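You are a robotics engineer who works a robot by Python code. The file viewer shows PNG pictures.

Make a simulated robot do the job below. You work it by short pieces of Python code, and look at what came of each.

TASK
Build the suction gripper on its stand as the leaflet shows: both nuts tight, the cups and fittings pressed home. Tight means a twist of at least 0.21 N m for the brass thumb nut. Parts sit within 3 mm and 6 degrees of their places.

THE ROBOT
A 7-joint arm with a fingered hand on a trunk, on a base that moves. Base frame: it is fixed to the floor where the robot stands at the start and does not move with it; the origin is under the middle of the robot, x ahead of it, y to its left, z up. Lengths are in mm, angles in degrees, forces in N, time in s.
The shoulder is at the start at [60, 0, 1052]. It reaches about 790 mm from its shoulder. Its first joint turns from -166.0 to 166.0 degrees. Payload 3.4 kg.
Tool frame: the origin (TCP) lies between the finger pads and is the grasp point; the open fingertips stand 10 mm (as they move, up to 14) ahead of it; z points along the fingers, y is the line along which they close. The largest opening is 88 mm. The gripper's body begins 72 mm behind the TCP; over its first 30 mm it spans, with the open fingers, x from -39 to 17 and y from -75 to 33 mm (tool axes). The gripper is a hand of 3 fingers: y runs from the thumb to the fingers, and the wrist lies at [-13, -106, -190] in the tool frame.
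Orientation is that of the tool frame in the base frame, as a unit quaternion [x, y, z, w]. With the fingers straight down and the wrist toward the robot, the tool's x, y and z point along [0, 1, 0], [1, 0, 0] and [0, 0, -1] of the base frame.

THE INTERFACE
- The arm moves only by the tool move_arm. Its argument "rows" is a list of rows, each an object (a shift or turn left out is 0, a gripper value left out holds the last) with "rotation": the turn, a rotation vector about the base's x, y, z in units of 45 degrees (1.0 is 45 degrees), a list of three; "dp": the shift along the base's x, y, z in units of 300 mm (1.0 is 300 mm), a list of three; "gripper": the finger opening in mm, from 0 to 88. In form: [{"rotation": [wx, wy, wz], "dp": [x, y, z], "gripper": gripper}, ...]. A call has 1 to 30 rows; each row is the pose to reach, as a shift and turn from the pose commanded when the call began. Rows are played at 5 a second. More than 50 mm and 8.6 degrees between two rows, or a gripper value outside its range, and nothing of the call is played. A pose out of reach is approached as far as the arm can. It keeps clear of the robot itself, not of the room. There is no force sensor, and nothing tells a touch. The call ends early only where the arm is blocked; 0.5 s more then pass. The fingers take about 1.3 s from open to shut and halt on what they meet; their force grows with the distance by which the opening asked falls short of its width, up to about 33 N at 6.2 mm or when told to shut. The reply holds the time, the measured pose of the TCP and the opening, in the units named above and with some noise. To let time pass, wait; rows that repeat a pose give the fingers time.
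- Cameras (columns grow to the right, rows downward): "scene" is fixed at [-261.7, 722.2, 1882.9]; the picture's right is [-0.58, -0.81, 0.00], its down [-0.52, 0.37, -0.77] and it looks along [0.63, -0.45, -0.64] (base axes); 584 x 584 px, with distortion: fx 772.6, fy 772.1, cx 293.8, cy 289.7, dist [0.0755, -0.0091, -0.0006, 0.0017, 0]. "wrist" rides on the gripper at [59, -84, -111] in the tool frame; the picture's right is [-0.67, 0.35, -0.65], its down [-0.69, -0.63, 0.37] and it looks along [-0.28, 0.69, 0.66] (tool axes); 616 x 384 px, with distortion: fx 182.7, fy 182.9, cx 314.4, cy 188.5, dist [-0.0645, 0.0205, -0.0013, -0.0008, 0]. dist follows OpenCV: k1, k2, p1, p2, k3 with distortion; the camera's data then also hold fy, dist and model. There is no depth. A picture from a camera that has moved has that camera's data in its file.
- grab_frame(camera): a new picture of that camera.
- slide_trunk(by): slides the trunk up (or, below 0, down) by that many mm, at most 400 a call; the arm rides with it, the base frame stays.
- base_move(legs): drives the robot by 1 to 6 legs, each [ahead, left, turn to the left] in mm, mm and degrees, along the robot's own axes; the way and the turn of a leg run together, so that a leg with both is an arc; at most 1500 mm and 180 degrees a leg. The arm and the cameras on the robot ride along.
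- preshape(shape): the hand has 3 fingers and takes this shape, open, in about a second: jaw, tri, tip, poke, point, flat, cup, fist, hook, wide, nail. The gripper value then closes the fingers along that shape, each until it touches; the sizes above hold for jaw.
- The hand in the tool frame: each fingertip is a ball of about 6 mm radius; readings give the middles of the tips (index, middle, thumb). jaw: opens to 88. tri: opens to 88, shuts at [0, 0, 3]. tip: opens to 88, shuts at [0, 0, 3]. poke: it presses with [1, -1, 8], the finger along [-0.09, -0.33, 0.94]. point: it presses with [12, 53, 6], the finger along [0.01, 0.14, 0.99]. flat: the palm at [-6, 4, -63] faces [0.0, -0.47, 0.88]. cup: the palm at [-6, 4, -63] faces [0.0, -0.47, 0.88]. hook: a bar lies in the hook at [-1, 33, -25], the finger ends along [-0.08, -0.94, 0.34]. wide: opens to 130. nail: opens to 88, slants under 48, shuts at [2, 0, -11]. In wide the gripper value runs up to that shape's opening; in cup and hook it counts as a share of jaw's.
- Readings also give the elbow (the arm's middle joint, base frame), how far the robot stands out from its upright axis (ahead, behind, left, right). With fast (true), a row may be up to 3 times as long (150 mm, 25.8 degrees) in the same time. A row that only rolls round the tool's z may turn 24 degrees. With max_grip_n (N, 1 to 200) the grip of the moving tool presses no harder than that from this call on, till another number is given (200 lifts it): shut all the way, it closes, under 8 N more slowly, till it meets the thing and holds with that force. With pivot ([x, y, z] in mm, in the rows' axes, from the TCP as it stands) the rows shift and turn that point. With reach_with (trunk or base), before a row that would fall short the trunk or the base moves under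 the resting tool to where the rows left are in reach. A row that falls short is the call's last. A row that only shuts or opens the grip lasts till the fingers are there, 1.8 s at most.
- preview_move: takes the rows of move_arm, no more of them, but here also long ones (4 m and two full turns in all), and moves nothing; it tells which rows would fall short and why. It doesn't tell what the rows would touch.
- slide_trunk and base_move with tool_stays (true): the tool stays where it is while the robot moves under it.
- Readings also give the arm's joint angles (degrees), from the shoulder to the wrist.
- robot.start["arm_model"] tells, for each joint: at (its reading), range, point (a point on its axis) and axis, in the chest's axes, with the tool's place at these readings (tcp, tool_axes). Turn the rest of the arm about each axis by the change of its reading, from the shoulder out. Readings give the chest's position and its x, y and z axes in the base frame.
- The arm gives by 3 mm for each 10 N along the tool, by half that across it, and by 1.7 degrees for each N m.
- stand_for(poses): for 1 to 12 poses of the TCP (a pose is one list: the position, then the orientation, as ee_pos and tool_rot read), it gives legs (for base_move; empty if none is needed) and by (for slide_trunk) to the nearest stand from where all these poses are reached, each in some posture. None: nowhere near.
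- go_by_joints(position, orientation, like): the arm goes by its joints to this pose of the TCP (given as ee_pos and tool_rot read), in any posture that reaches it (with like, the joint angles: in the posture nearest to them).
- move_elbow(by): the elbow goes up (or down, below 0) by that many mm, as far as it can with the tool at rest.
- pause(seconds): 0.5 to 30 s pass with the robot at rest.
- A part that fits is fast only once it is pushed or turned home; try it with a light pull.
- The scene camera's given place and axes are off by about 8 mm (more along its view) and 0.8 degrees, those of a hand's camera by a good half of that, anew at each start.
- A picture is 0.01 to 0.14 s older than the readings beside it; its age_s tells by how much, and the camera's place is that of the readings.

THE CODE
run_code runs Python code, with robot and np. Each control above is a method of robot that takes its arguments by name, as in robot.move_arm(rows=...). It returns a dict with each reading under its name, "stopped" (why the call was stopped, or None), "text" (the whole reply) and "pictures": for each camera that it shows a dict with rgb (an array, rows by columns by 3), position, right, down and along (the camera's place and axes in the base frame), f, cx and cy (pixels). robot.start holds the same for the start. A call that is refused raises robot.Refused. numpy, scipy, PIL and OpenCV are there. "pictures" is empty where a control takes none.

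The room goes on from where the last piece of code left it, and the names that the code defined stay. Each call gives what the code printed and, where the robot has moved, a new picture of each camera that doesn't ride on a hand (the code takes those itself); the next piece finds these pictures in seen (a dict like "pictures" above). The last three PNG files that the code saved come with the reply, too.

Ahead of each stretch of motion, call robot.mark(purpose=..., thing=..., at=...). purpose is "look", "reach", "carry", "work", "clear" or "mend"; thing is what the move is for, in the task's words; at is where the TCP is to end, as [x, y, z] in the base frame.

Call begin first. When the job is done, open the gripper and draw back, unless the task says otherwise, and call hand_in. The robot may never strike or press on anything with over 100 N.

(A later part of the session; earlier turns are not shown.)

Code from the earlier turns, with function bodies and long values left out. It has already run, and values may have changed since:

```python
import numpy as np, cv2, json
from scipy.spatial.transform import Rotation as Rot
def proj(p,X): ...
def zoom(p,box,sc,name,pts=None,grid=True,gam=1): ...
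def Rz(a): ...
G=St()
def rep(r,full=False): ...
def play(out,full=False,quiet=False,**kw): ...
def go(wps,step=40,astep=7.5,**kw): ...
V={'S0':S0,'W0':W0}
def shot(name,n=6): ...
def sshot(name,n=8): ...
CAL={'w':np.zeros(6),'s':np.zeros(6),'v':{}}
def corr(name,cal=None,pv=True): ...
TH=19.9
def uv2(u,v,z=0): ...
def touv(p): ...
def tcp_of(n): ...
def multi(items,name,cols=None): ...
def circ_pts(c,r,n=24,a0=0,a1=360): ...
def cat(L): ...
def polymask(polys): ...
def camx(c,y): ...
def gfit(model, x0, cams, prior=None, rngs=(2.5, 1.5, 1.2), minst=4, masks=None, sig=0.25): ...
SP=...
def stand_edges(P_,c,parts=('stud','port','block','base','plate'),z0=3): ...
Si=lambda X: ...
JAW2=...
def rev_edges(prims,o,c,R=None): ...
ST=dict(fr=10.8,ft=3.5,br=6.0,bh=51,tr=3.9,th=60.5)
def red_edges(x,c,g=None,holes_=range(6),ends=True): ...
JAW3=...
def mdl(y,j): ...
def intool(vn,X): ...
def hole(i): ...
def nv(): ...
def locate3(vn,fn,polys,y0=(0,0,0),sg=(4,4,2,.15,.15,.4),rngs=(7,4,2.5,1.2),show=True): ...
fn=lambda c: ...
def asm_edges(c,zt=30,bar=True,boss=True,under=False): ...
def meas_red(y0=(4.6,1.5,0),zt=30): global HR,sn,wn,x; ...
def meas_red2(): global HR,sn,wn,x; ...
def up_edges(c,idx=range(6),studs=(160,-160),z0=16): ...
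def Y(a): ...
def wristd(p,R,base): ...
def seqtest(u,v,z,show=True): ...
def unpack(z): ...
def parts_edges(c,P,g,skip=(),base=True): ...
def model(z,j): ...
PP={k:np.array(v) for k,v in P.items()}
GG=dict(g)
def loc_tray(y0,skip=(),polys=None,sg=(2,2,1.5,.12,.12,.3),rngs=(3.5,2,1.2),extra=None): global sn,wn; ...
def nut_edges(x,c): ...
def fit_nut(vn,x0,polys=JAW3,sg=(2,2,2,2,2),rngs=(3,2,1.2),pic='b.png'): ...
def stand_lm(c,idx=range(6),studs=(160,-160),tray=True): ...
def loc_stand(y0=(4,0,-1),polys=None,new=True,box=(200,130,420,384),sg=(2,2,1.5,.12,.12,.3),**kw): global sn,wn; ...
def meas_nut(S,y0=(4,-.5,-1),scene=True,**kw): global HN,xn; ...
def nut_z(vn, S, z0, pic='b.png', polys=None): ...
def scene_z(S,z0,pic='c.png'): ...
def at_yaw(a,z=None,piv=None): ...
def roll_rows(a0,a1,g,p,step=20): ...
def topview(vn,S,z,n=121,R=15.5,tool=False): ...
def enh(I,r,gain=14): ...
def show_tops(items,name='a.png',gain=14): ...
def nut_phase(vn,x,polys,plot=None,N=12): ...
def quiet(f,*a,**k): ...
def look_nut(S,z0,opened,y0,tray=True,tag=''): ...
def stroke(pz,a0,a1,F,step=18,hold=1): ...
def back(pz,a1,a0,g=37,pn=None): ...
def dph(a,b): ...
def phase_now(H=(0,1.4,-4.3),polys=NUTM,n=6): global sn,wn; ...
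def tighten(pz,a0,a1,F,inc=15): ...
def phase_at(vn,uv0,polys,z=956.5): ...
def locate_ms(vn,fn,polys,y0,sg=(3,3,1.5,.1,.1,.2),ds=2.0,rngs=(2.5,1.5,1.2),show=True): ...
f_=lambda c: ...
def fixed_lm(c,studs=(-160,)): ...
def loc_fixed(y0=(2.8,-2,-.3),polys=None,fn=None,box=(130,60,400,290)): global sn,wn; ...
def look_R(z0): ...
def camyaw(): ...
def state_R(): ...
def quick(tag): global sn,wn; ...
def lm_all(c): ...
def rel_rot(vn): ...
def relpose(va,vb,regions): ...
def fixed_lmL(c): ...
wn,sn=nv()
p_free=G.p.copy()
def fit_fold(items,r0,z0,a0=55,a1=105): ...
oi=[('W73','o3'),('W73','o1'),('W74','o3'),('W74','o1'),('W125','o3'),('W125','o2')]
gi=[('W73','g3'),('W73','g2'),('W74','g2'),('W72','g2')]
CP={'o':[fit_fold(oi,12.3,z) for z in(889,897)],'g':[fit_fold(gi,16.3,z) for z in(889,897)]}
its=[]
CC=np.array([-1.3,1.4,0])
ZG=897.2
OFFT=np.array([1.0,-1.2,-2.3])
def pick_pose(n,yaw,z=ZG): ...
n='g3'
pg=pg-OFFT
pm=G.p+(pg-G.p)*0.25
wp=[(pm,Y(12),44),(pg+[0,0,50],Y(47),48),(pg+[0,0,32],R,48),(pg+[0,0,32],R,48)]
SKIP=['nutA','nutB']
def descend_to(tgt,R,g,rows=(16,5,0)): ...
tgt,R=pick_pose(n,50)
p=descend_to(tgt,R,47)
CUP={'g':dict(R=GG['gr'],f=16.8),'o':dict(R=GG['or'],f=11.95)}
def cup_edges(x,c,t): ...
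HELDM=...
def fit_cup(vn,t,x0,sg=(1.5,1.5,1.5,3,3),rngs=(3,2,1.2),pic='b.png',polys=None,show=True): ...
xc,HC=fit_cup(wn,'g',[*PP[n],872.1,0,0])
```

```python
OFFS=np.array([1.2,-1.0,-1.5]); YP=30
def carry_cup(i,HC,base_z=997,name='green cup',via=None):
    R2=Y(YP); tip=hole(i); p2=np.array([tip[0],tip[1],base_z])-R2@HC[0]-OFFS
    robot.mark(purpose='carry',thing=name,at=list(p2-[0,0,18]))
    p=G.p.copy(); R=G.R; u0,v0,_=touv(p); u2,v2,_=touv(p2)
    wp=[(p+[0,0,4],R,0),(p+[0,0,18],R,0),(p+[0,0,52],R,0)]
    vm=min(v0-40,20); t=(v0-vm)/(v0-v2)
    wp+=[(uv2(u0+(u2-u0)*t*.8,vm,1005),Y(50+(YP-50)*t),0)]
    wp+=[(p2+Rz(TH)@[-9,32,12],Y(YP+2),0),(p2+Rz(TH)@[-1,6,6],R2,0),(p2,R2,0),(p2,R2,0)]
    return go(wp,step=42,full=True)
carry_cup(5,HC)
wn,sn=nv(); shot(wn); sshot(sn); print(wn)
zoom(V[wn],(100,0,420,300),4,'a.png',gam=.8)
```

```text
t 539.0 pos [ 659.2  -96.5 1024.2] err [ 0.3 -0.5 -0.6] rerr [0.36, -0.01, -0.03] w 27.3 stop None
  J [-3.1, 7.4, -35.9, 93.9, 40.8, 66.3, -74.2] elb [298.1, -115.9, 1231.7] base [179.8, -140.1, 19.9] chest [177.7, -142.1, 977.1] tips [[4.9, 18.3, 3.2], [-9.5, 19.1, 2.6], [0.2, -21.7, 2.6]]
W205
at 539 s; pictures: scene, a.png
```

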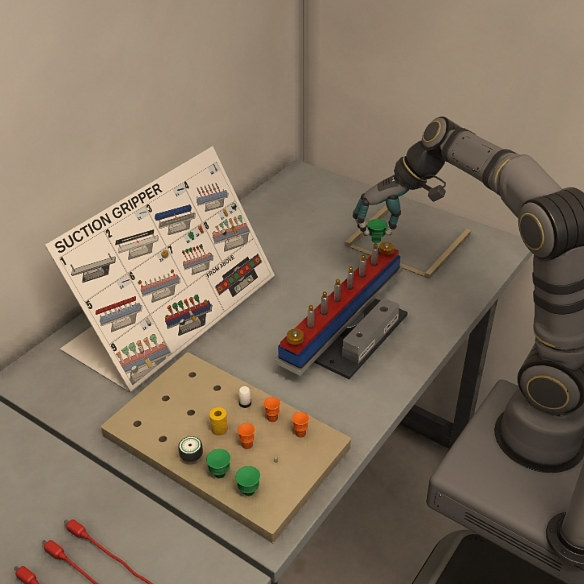

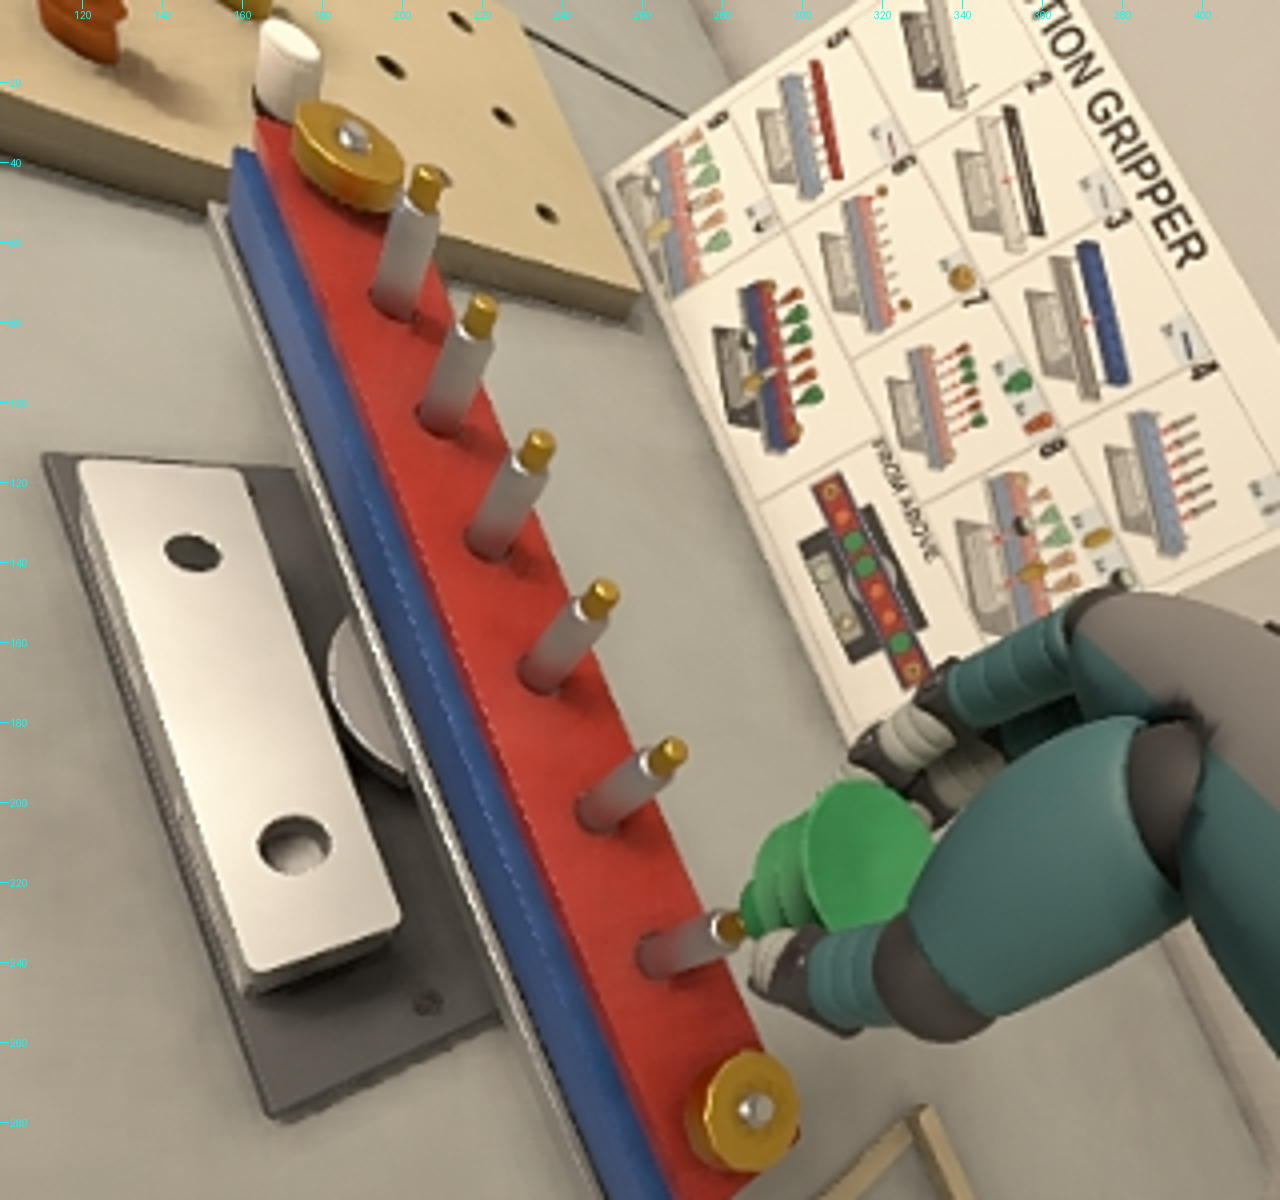

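```python
views=['W205','W193','W188','W168','W195','W200','S205']
CUPBODY=[[(281,215),(290,200),(305,190),(335,190),(335,236),(281,236)]]
NUTW=lambda vn:[[(275,195),(332,195),(332,245),(275,245)]]
masks=[polymask(list(JAW2)+CUPBODY)]+[polymask(list(JAW2)+NUTW(v)) for v in views[1:-1]]+[polymask([[(345,150),(450,150),(450,243),(345,243)]])]
def stem_edges(s,c,dz=0,z0=18,tip=True):
    # s: x,y of the axis at the shoulder, tilts ; origin on the blue bar's top
    R=Rot.from_rotvec(np.radians([s[2],s[3],0])).as_matrix(); o=np.array([s[0],s[1],928.5+dz+51])-R@[0,0,51]
    pr=[('cyl',ST['br'],z0,47,8)]
    if tip: pr+=[('cyl',ST['tr'],54,58,3),('far',ST['tr']-.5,ST['th']-.3,50,5),('near',ST['tr'],ST['bh'],50,5)]
    return rev_edges(pr,o,c,R)
def unp(z): return z[:24].reshape(6,4),z[24],z[25:29],z[29:].reshape(-1,6)
c0s=[corr(v,pv=False) for v in views]
def bmodel(z,j):
    S_,dz,xr,ys=unp(z); c=camx(c0s[j],ys[j]); E=[stem_edges(S_[i],c,dz) for i in range(6)]+[red_edges([xr[0],xr[1],xr[2],xr[3],0,0],c,holes_=[],ends=False),stand_edges(SP,c,('port','block','base'))]
    return (c,)+cat(E)
z0=np.concatenate([np.concatenate([[*hole(i)[:2],0,0] for i in range(6)]),[-.4],[624.2,8.2,940.4,20.1],np.concatenate([[2.3,-1.6,-.3,0,0,0] if v[0]=='W' else [0]*6 for v in views])])
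sg=np.concatenate([np.tile([1,1,.8,.8],6),[1],[1,1,1,.2],np.concatenate([[1.3,1.3,1.2,.12,.12,.15] if v[0]=='W' else [.5,.5,.5,.02,.02,.02] for v in views])])
z,sd,info=gfit(bmodel,z0,[camx(c,y) for c,y in zip(c0s,unp(z0)[3])],prior=lambda z:(z-z0)/sg,masks=masks,rngs=(2.5,1.5,1.2))
STM,DZ,xr,ys=unp(z); oks=gfit.ok
with np.printoptions(precision=2): print(np.array([np.r_[Si([s[0],s[1],0])[:2]-[0,112.5-45*i],s[2:]] for i,s in enumerate(STM)]),DZ,xr,ys,info,sd[:8],sep='\n')
for v,y in zip(views,ys):
    if v[0]=='W': CAL['v'][v]=y
c,X,T=bmodel(z,0); zoom(c,(100,0,420,300),4,'a.png',pts=proj(c,X[oks[0]]),gam=.8)
```

```text
[[-0.22 -0.91  0.34  0.06]
 [ 0.13 -0.74  0.02 -0.14]
 [ 0.36  0.23  0.37  0.02]
 [ 0.46 -0.21  0.09  0.01]
 [ 0.71  0.06  0.24 -0.17]
 [ 0.5  -0.42  0.03  0.02]]
-1.0217893494862862
[624.95   7.79 940.39  20.12]
[[ 3.38 -1.77 -0.52 -0.03  0.18 -0.14]
 [ 0.45 -1.52 -0.03 -0.16 -0.05 -0.01]
 [ 1.26 -0.73 -0.9   0.06  0.03 -0.01]
 [ 2.32 -2.92 -1.1   0.01 -0.02 -0.06]
 [ 2.01 -1.39 -0.19  0.13 -0.06  0.01]
 [ 0.51  0.31  0.39  0.09 -0.01  0.11]
 [ 0.43 -0.18 -0.21  0.    0.01 -0.01]]
[(329, 0.1), (254, 0.12), (157, 0.15), (313, 0.11), (94, 0.1), (244, 0.11), (344, 0.13)]
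[0.09 0.1  0.25 0.21 0.08 0.09 0.17 0.15]
at 539 s; pictures: a.png
```

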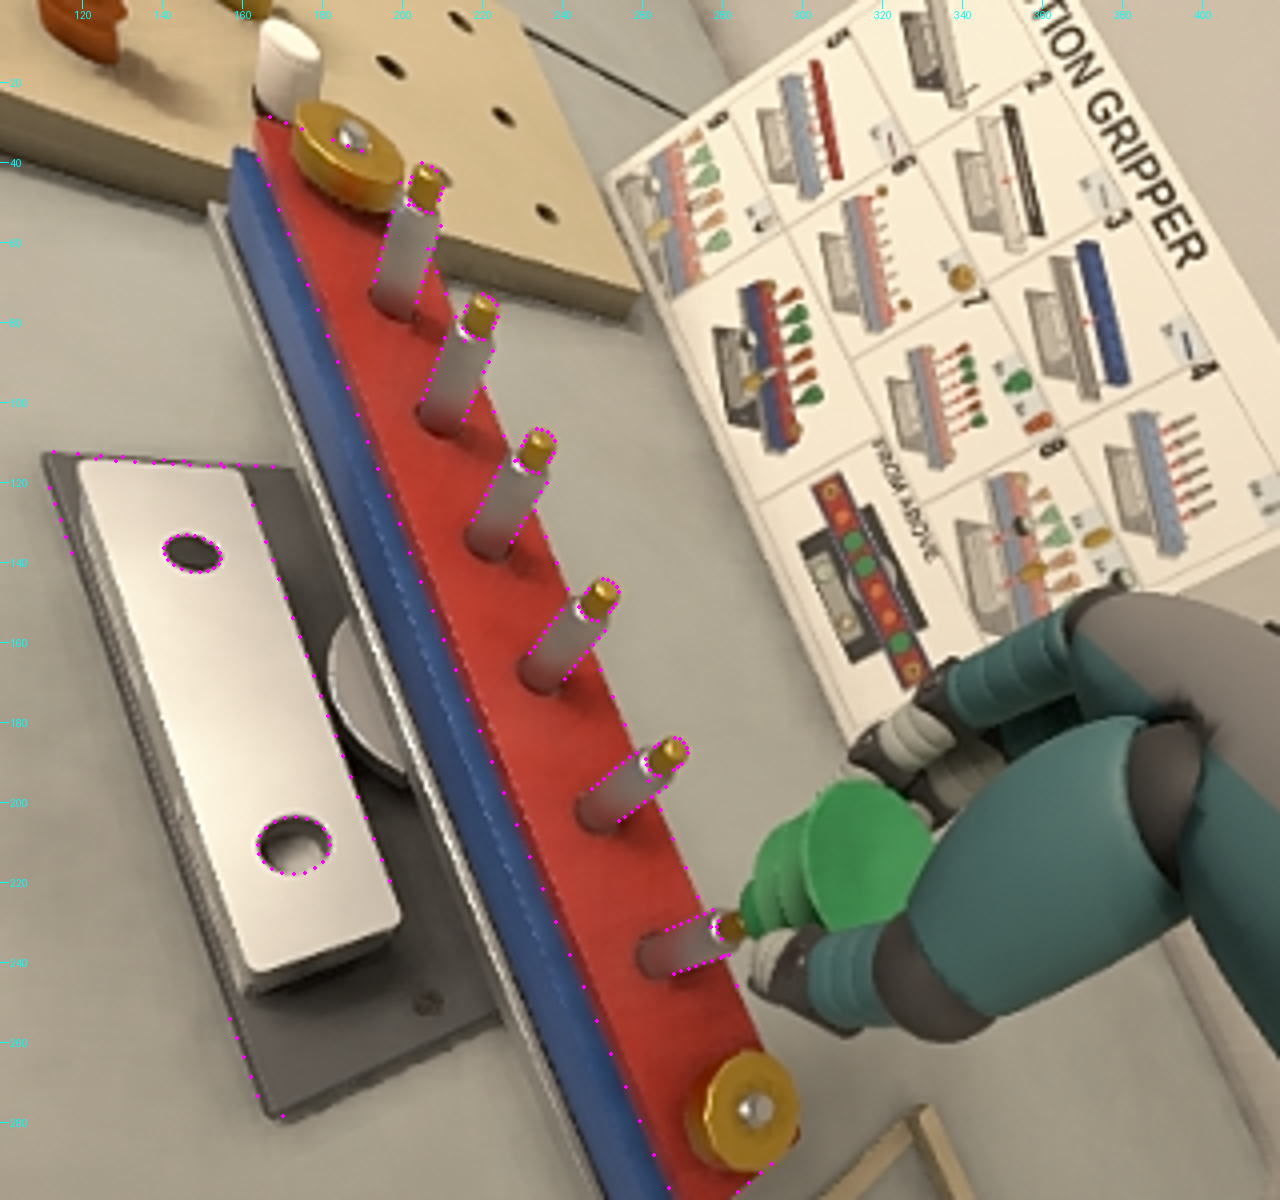

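```python
XRF=np.array([*xr,0,0]); YS=ys[-1].copy(); ZSH=928.5+DZ+51; ZTIP=928.5+DZ+60.2
PLACED={}   # stem index -> cup type
def asm_lm(c,skip=()):
    E=[stem_edges(STM[i],c,DZ,tip=(i not in PLACED and i not in skip)) for i in range(6)]+[red_edges(XRF,c,holes_=[],ends=False),stand_edges(SP,c,('port','block','base'))]
    return cat(E)
def cup_scene_edges(x,c,t):
    R=Rot.from_rotvec(np.radians([x[3],x[4],0])).as_matrix(); g=CUP[t]
    return rev_edges([('circ',g['R'],37.2,30),('near',8.85,0,80,10),('cyl',8.85,1.5,8,3),('near',g['f'],17.3,50,8)],x[:3],c,R)
def meas_cup(i,t,HC,new=True,y0=(2.6,-1.7,-.5),zs=0.5):
    global wn,sn
    if new:
        wn,sn=nv(); shot(wn); sshot(sn); print(wn)
    locate_ms(wn,lambda c:asm_lm(c,[i]),list(JAW2)+CUPBODY,y0,sg=(2,2,1.3,.12,.12,.15),ds=1.5); ok=gfit.ok[0]
    c=corr(wn); cs=camx(corr(sn),YS); tp,tR=tcp_of(wn); ax=tR@HC[1]
    x0=np.r_[tp+tR@HC[0],np.degrees([-ax[1],ax[0]])]
    res=[]
    for use in([0],[0,1]):
        cams=[c,cs][:len(use)]
        x,sd,info=gfit(lambda y,j:(cams[j],)+(cup_edges if j==0 else cup_scene_edges)(y,cams[j],t),x0,cams,prior=lambda y:(y-x0)/np.array([1.5,1.5,zs,2.5,2.5]),masks=[polymask(HELDM),None][:len(use)],rngs=(2.5,1.5,1.2))
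        with np.printoptions(precision=2): print(['wrist','both '][len(use)-1],'base-stem',x[:2]-STM[i,:2],'base above shoulder %.2f'%(x[2]-ZSH),'tilt',x[3:],info,'in tool',intool(wn,x[:3]))
        res.append(x)
    oks=gfit.ok; u,v=proj(cs,x[None,:3])[0]
    multi([(c,(255,180,345,265),7,np.vstack([proj(c,cup_edges(x,c,t)[0][oks[0]]),proj(c,stem_edges(STM[i],c,DZ)[0])]),.7),(cs,(int(u)-25,int(v)-32,int(u)+25,int(v)+22),11,proj(cs,cup_scene_edges(x,cs,t)[0][oks[1]]),.7)],'b.png',2)
    x=res[1]; ax=Rot.from_rotvec(np.radians([x[3],x[4],0])).as_matrix()[:,2]
    return x,(intool(wn,x[:3]),tR.T@ax)
xc,HC2=meas_cup(5,'g',HC,new=False)
```

```text
loc W205 [ 3.37 -1.8  -0.54 -0.02  0.18 -0.13] [0.16 0.13 0.11] [(327, 0.1)] tcp-cmd [ 2.41 -1.39 -1.82] [0.43 0.07 0.  ]
wrist base-stem [-0.32 -0.1 ] base above shoulder 18.44 tilt [ 0.3  -0.07] [(36, 0.11)] in tool [-2.53  0.67 26.02]
both  base-stem [-0.99 -0.5 ] base above shoulder 19.38 tilt [ 0.25 -0.15] [(36, 0.1), (50, 0.12)] in tool [-2.26 -0.05 25.07]
at 539 s; pictures: b.png
```

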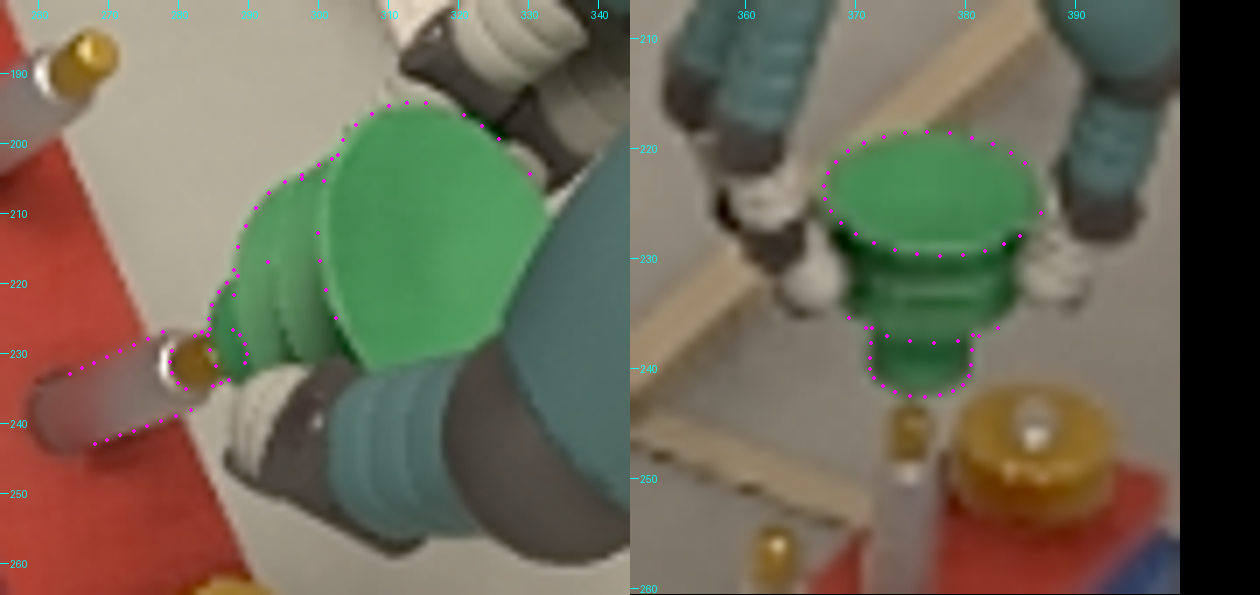

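```python
p=G.p+[0.5,0.3,-14]; R=G.R
play([(p+[0,0,8],R,0),(p+[0,0,4.5],R,0),(p+[0,0,2],R,0),(p,R,0)],full=True)
xc,HC2=meas_cup(5,'g',HC)
```

```text
t 540.3 pos [ 660.3  -96.8 1010.6] err [ 0.9 -1.1 -0.2] rerr [0.36, -0.01, -0.03] w 25.6 stop None
  J [-2.8, 7.7, -35.7, 96.1, 41.7, 64.5, -76.0] elb [297.2, -118.1, 1233.8] base [179.8, -140.1, 19.9] chest [177.6, -142.1, 977.1] tips [[4.9, 14.5, 1.7], [-8.9, 18.4, 2.4], [0.6, -18.5, 1.9]]
W206
loc W206 [ 2.64 -1.16 -0.11 -0.14  0.06 -0.1 ] [0.15 0.12 0.11] [(324, 0.1)] tcp-cmd [ 1.81 -2.11 -1.59] [0.4  0.05 0.01]
wrist base-stem [0.93 0.41] base above shoulder 4.48 tilt [ 0.79 -0.71] [(22, 0.24)] in tool [-2.95  2.26 26.21]
both  base-stem [ 0.12 -0.04] base above shoulder 5.30 tilt [0.32 0.8 ] [(24, 0.41), (44, 0.29)] in tool [-2.61  1.4  25.39]
at 540 s; pictures: scene, b.png
```

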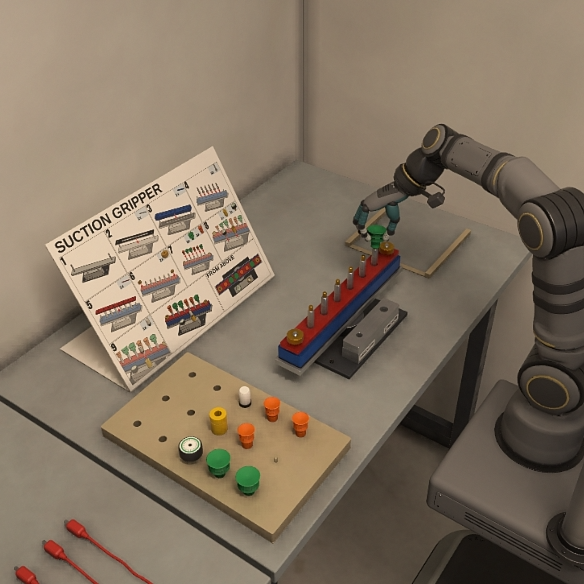

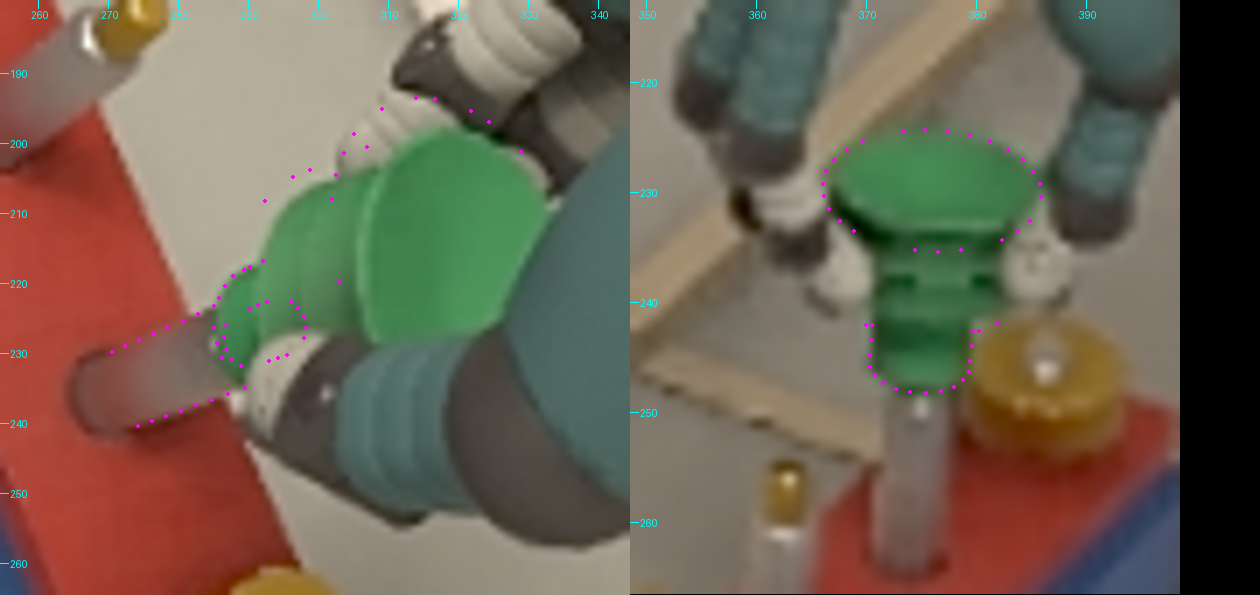

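```python
wn,sn=nv(); shot(wn); sshot(sn); print(wn, G.p, G.g); rep(G.last,True)
cs=camx(corr(sn),YS); u,v=proj(cs,np.array([[*STM[5,:2],995]]))[0]
multi([(V[wn],(235,150,365,280),5,None,.7),(cs,(int(u)-36,int(v)-40,int(u)+36,int(v)+32),9,None,.7)],'a.png',2)
zoom(V[wn],(0,0,616,384),1.8,'b.png',gam=.8)
print([k for k in V][-12:])
```

```text
W207 [ 659.4  -95.7 1010.8] 0
t 540.3 pos [ 660.3  -96.8 1010.6] err [ 0.9 -1.1 -0.2] rerr [0.36, -0.01, -0.03] w 25.6 stop None
  J [-2.8, 7.7, -35.7, 96.1, 41.7, 64.5, -76.0] elb [297.2, -118.1, 1233.8] base [179.8, -140.1, 19.9] chest [177.6, -142.1, 977.1] tips [[4.9, 14.5, 1.7], [-8.9, 18.4, 2.4], [0.6, -18.5, 1.9]]
['W199', 'W200', 'W201', 'W202', 'W203', 'W204', 'W205', 'S205', 'W206', 'S206', 'W207', 'S207']
at 540 s; pictures: a.png, b.png
```

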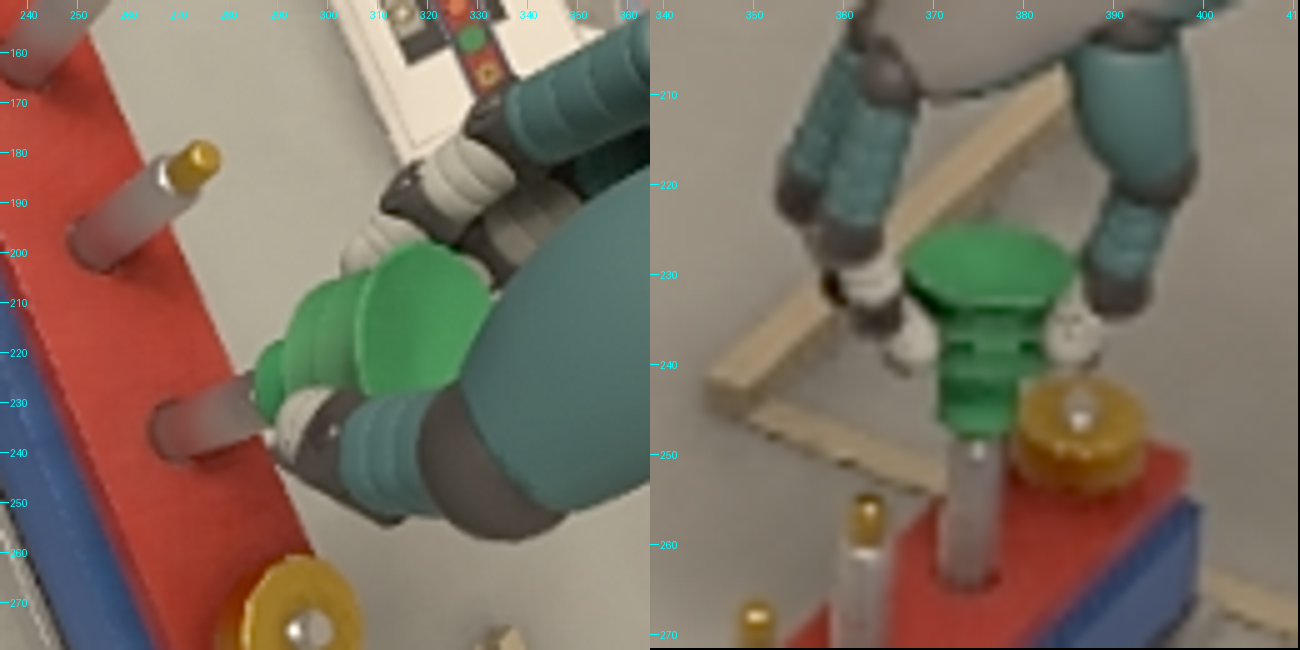

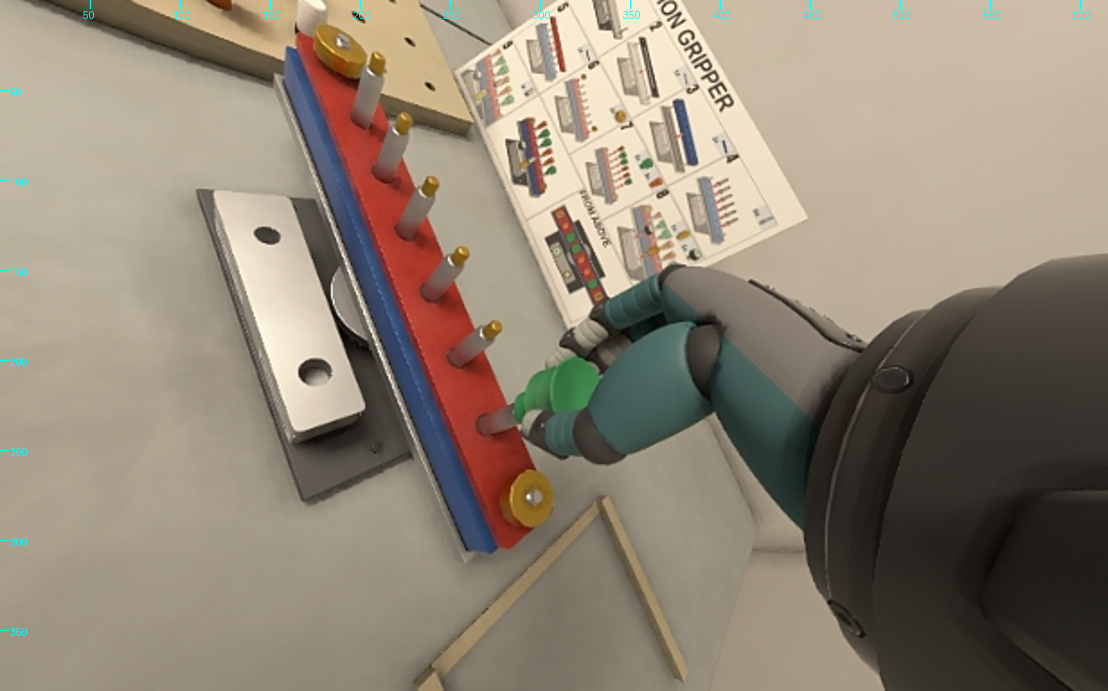

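```python
it=[]
for s in ['S205','S206']:
    cs=camx(corr(s),YS); it.append((cs,(int(u)-36,int(v)-46,int(u)+36,int(v)+26),7,None,.7))
it.append((V['S207'],(int(u)-36,int(v)-46,int(u)+36,int(v)+26),7,None,.7))
for w in ['W204','W205','W206']:
    it.append((V[w],(265,175,355,265),5.6,None,.7))
multi(it,'a.png',3)
print(CUP, CC, HC)
```

```text
{'g': {'R': np.float64(19.024771388898593), 'f': 16.8}, 'o': {'R': np.float64(13.9036034336863), 'f': 11.95}} [-1.3  1.4  0. ] (array([-2.3,  1.3, 26.3]), array([-0., -0., -1.]))
at 540 s; pictures: a.png
```

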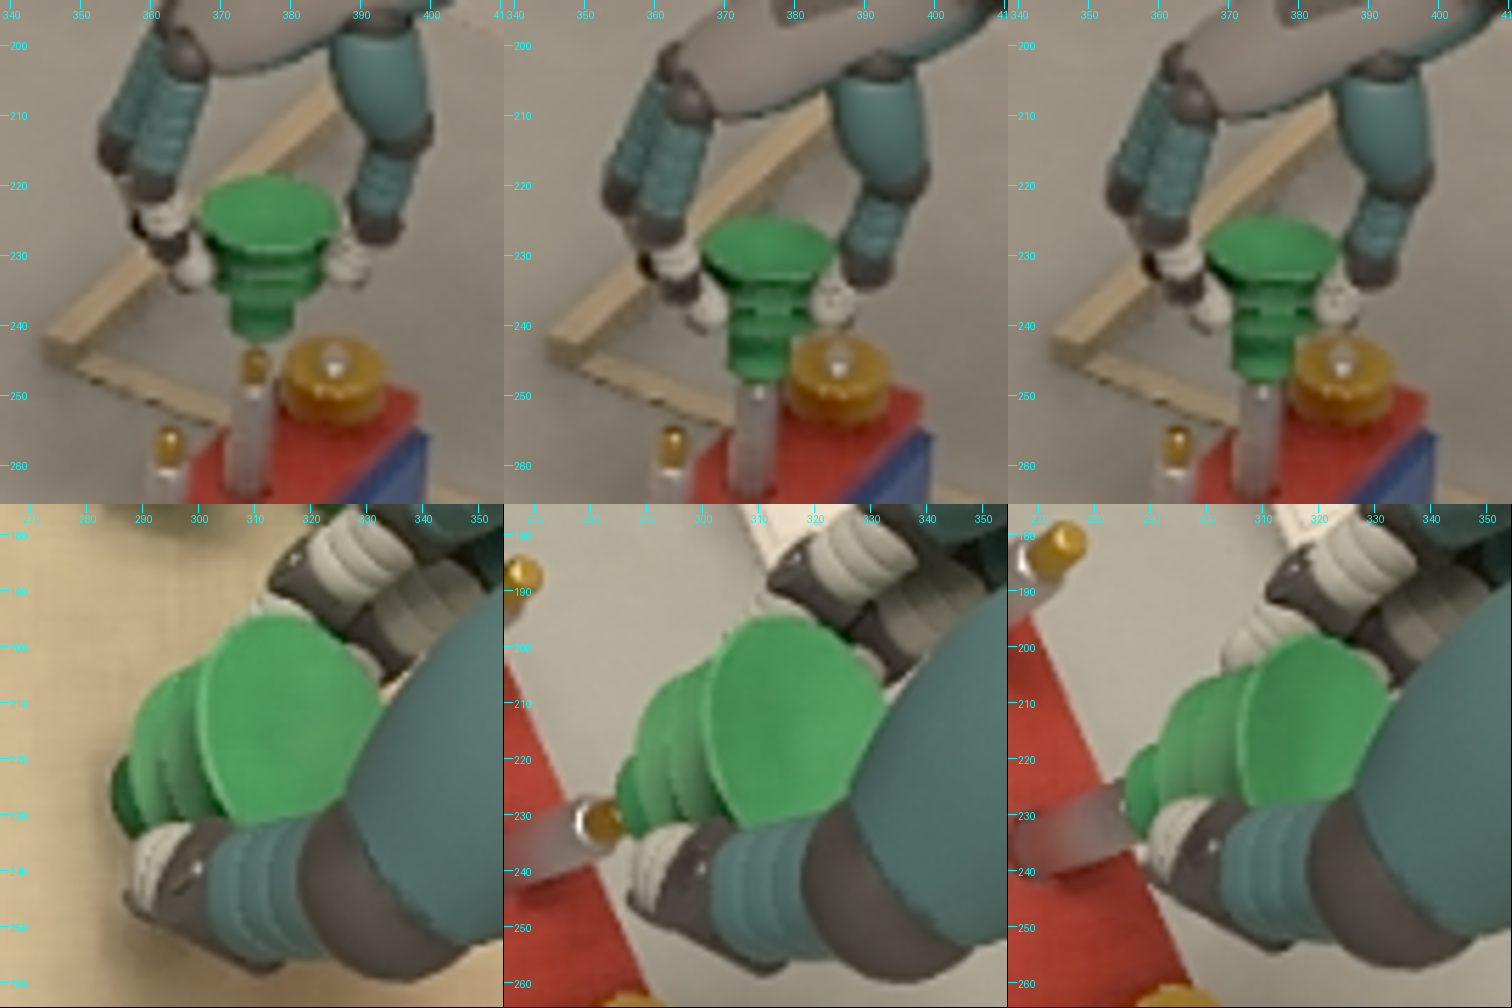

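```python
p0=G.p.copy(); R0=G.R.copy()
robot.mark(purpose='work',thing='green cup',at=list(p0-[0,0,8]))
play([(p0-[0,0,h],R0,0) for h in (3,5.5,8,8)],full=True)
def look2(i,prevs=()):
    global wn,sn
    wn,sn=nv(); shot(wn); sshot(sn); print(wn)
    cs=camx(corr(sn),YS); u,v=proj(cs,np.array([[*STM[i,:2],995]]))[0]; u=int(u);v=int(v)
    it=[(V['S'+s],(u-36,v-40,u+36,v+32),7,None,.7) for s in list(prevs)+[sn[1:]]]+[(V['W'+s],(255,175,345,265),5.6,None,.7) for s in list(prevs)+[sn[1:]]]
    multi(it,'a.png',len(prevs)+1)
look2(5,['207'])
```

```text
t 541.7 pos [ 660.3  -96.6 1000.7] err [ 0.9 -0.9 -2.1] rerr [0.36, -0.01, -0.03] w 18.3 stop None
  J [-2.7, 7.9, -35.5, 97.5, 42.4, 63.2, -77.2] elb [296.9, -113.8, 1231.2] base [179.8, -140.1, 19.9] chest [177.7, -142.2, 977.1] tips [[4.6, 11.9, 2.9], [-9.4, 12.9, 2.7], [0.7, -13.5, 2.2]]
W208
at 544 s; pictures: scene, a.png
```

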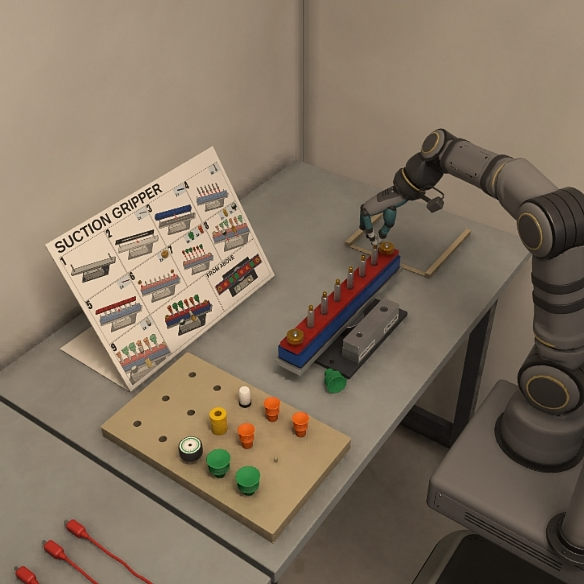

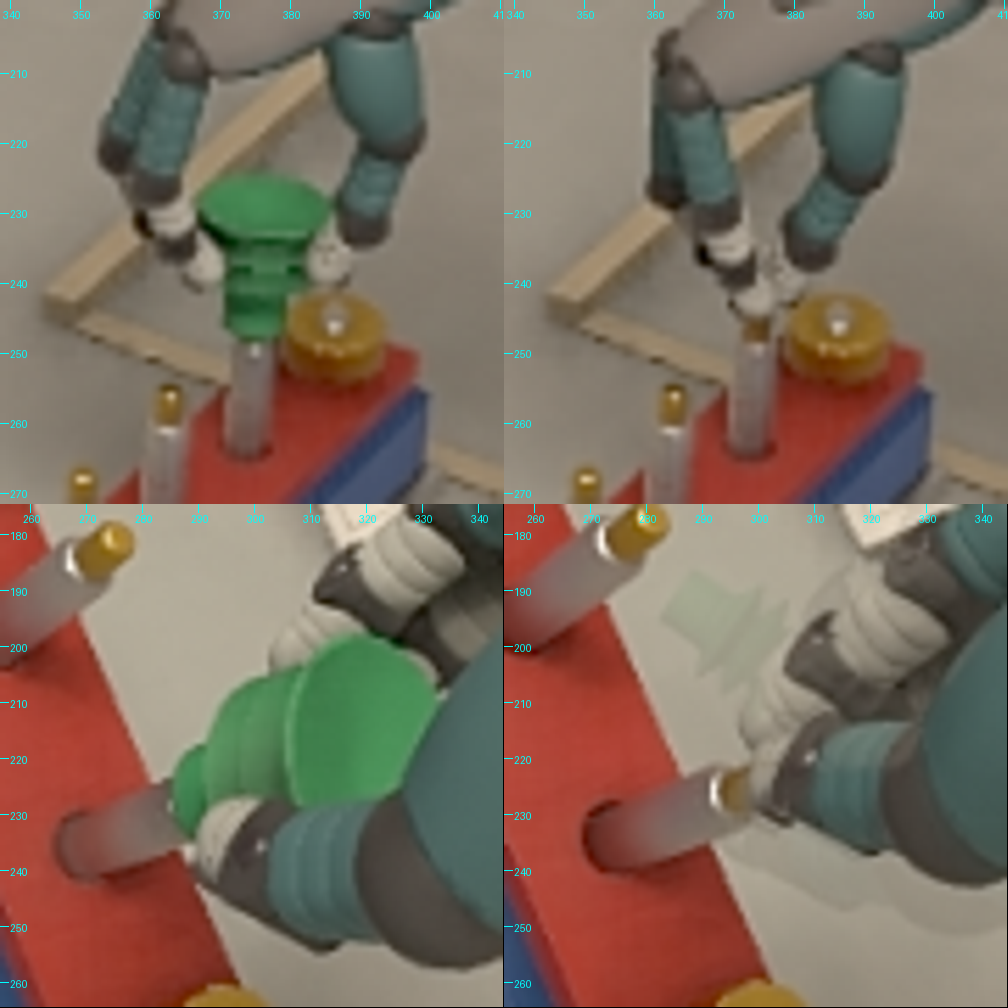

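```python
wn,sn=nv(); shot(wn); sshot(sn,16); print(wn)
r=robot.grab_frame(camera='wrist'); print(r['text'][:1500])
multi([(V[sn],(305,350,365,410),10,None,.7),(V[sn],(195,435,275,505),7.5,None,.7)],'a.png',2)
zoom(V[wn],(0,0,616,384),1.8,'b.png',gam=.8)
```

```text
W209
taken
at 544 s; pictures: a.png, b.png
```

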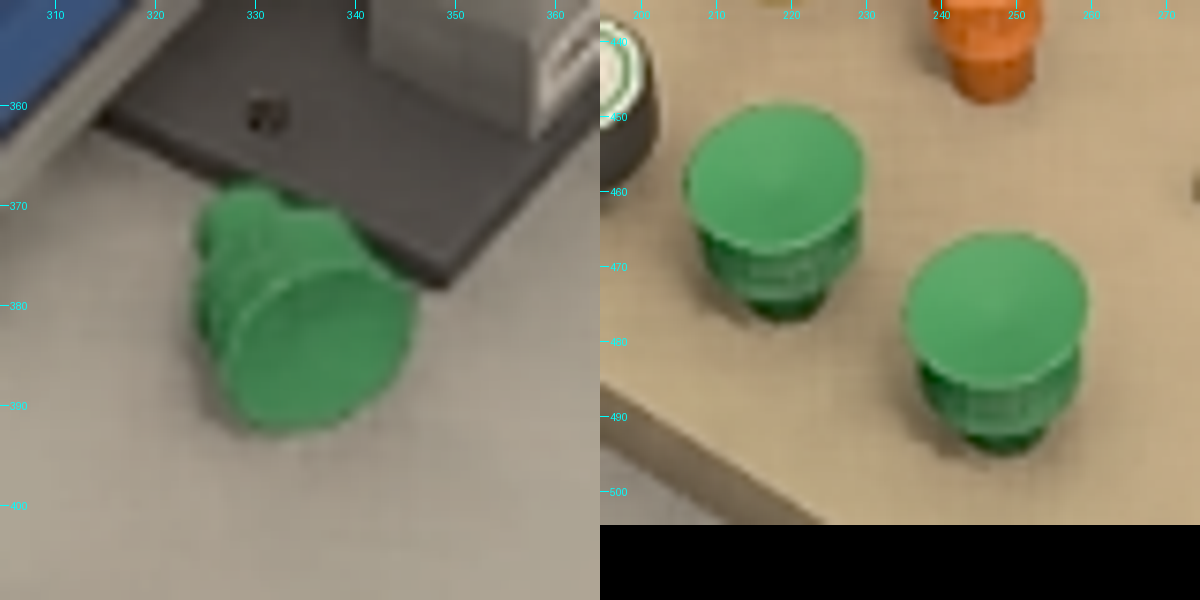

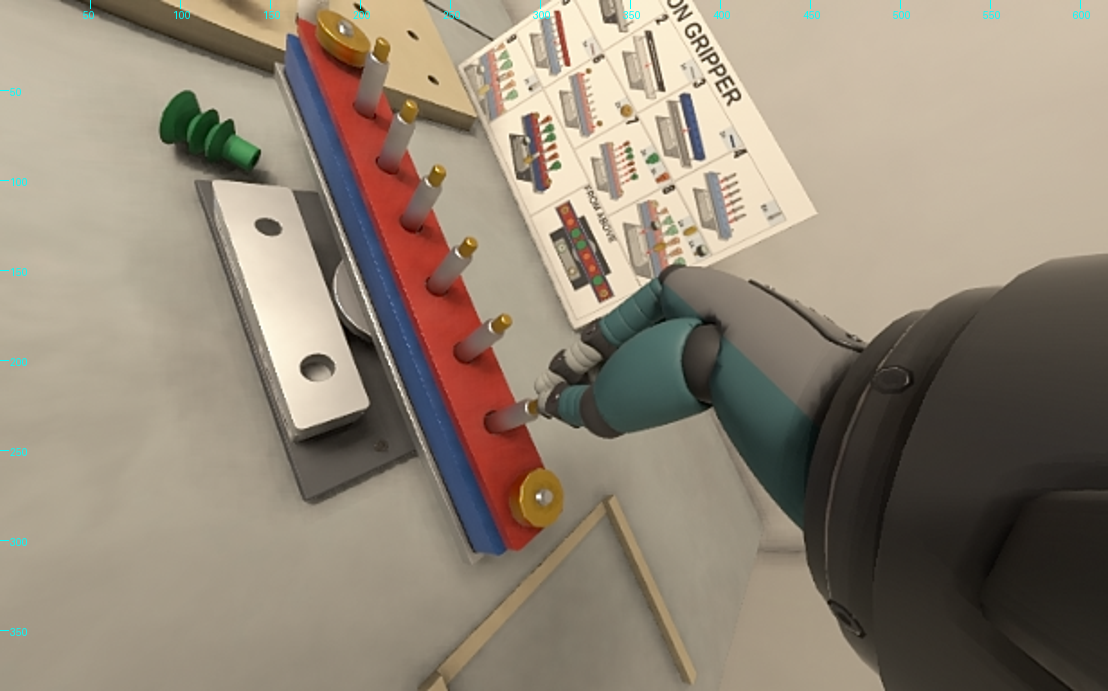

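```python
c=corr('W206'); cs=camx(corr('S206'),YS)
print(CAL['v']['W206'], CAL['v']['W205'])
def cupwire(x,t,n=48):
    R=Rot.from_rotvec(np.radians([x[3],x[4],0])).as_matrix(); g=CUP[t]
    X=np.vstack([circ_pts([0,0,z],r_,n)[0] for r_,z in((g['R'],37.2),(g['f'],26.1),(g['f'],18.1),(8.85,0))])
    return X@R.T+x[:3]
tp,tR=tcp_of('W206'); b=tp+tR@HC[0]; print(b,STM[5])
best=[]
for tx,ty in[(0,0),(3,8),(5,10),(6,6)]:
    x0=np.r_[b,tx,ty]
    cams=[c,cs]
    def E(y,j):
        R=Rot.from_rotvec(np.radians([y[3],y[4],0])).as_matrix()
        return (cams[j],)+rev_edges([('circ',19.02,37.2,40),('near',8.85,0,80,12),('cyl',8.85,1.5,7,3)],y[:3],cams[j],R)
    x,sd,info=gfit(E,x0,cams,prior=lambda y:(y-x0)/np.array([3,3,3,8,8]),masks=[polymask(HELDM),None],rngs=(4,3,2,1.2))
    print(x,info); best.append(x)
x=best[2]
multi([(c,(270,185,345,255),9,proj(c,cupwire(x,'g')),.7),(cs,(355,215,395,255),16,proj(cs,cupwire(x,'g',24)),.7),(c,(270,185,345,255),9,None,.7),(cs,(355,215,395,255),16,None,.7)],'a.png',2)
```

```text
[ 2.6 -1.2 -0.1 -0.1  0.1 -0.1] [ 3.4 -1.8 -0.5 -0.   0.2 -0.1]
[663.8 -98.1 982.9] [664.  -98.2   0.    0. ]
[664.  -98.2 984.    0.3   0.9] [(19, 0.31), (53, 0.27)]
[664.3 -98.  983.1   5.9   4.3] [(16, 0.22), (54, 0.2)]
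[664.2 -98.  983.1   5.8   4.4] [(16, 0.2), (55, 0.18)]
[664.3 -98.  983.1   5.9   4.3] [(17, 0.17), (55, 0.2)]
at 544 s; pictures: a.png
```

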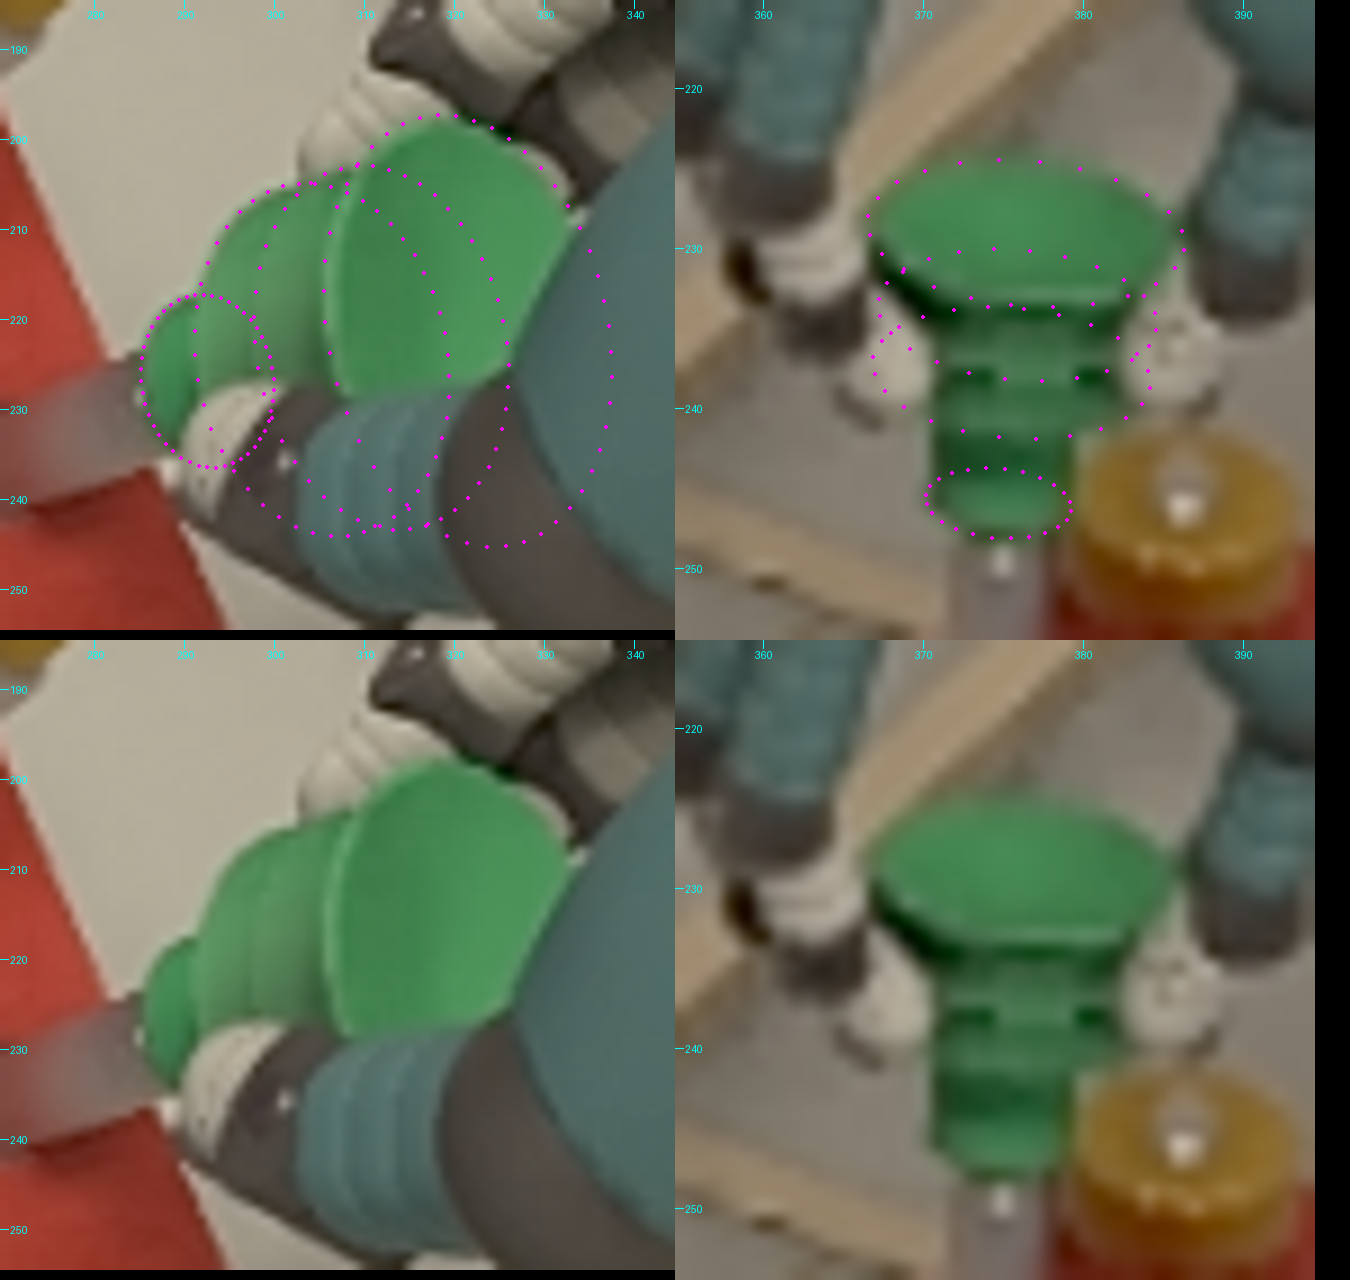

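```python
print(JAW2, JAW3, YS)
y=locate_ms('W209',lambda c:asm_lm(c,[5]),list(JAW2)+CUPBODY,(2.6,-1.2,-.1),sg=(2,2,1.3,.12,.12,.15),ds=1.5)
c=corr('W209'); cs=camx(corr('S209'),YS)
multi([(c,(75,35,165,110),10,None,.7),(cs,(312,358,358,400),17,None,.7)],'a.png',2)
```

```text
[[(268, 268), (290, 240), (322, 222), (335, 200), (315, 195), (313, 170), (345, 150), (380, 140), (616, 130), (616, 384), (490, 384), (462, 345), (443, 295), (415, 265), (397, 238), (352, 268), (310, 286), (275, 292)]] [[(284, 232), (305, 228), (318, 220), (314, 205), (304, 196), (313, 178), (345, 155), (380, 140), (616, 130), (616, 384), (490, 384), (462, 345), (443, 295), (415, 265), (397, 238), (345, 265), (310, 265), (284, 252)]] [ 0.4 -0.2 -0.2  0.   0.  -0. ]
loc W209 [ 0.64 -1.25 -0.49 -0.13  0.17 -0.04] [0.14 0.11 0.1 ] [(316, 0.1)] tcp-cmd [ 1.59 -1.76 -2.59] [0.37 0.06 0.  ]
at 544 s; pictures: a.png
```

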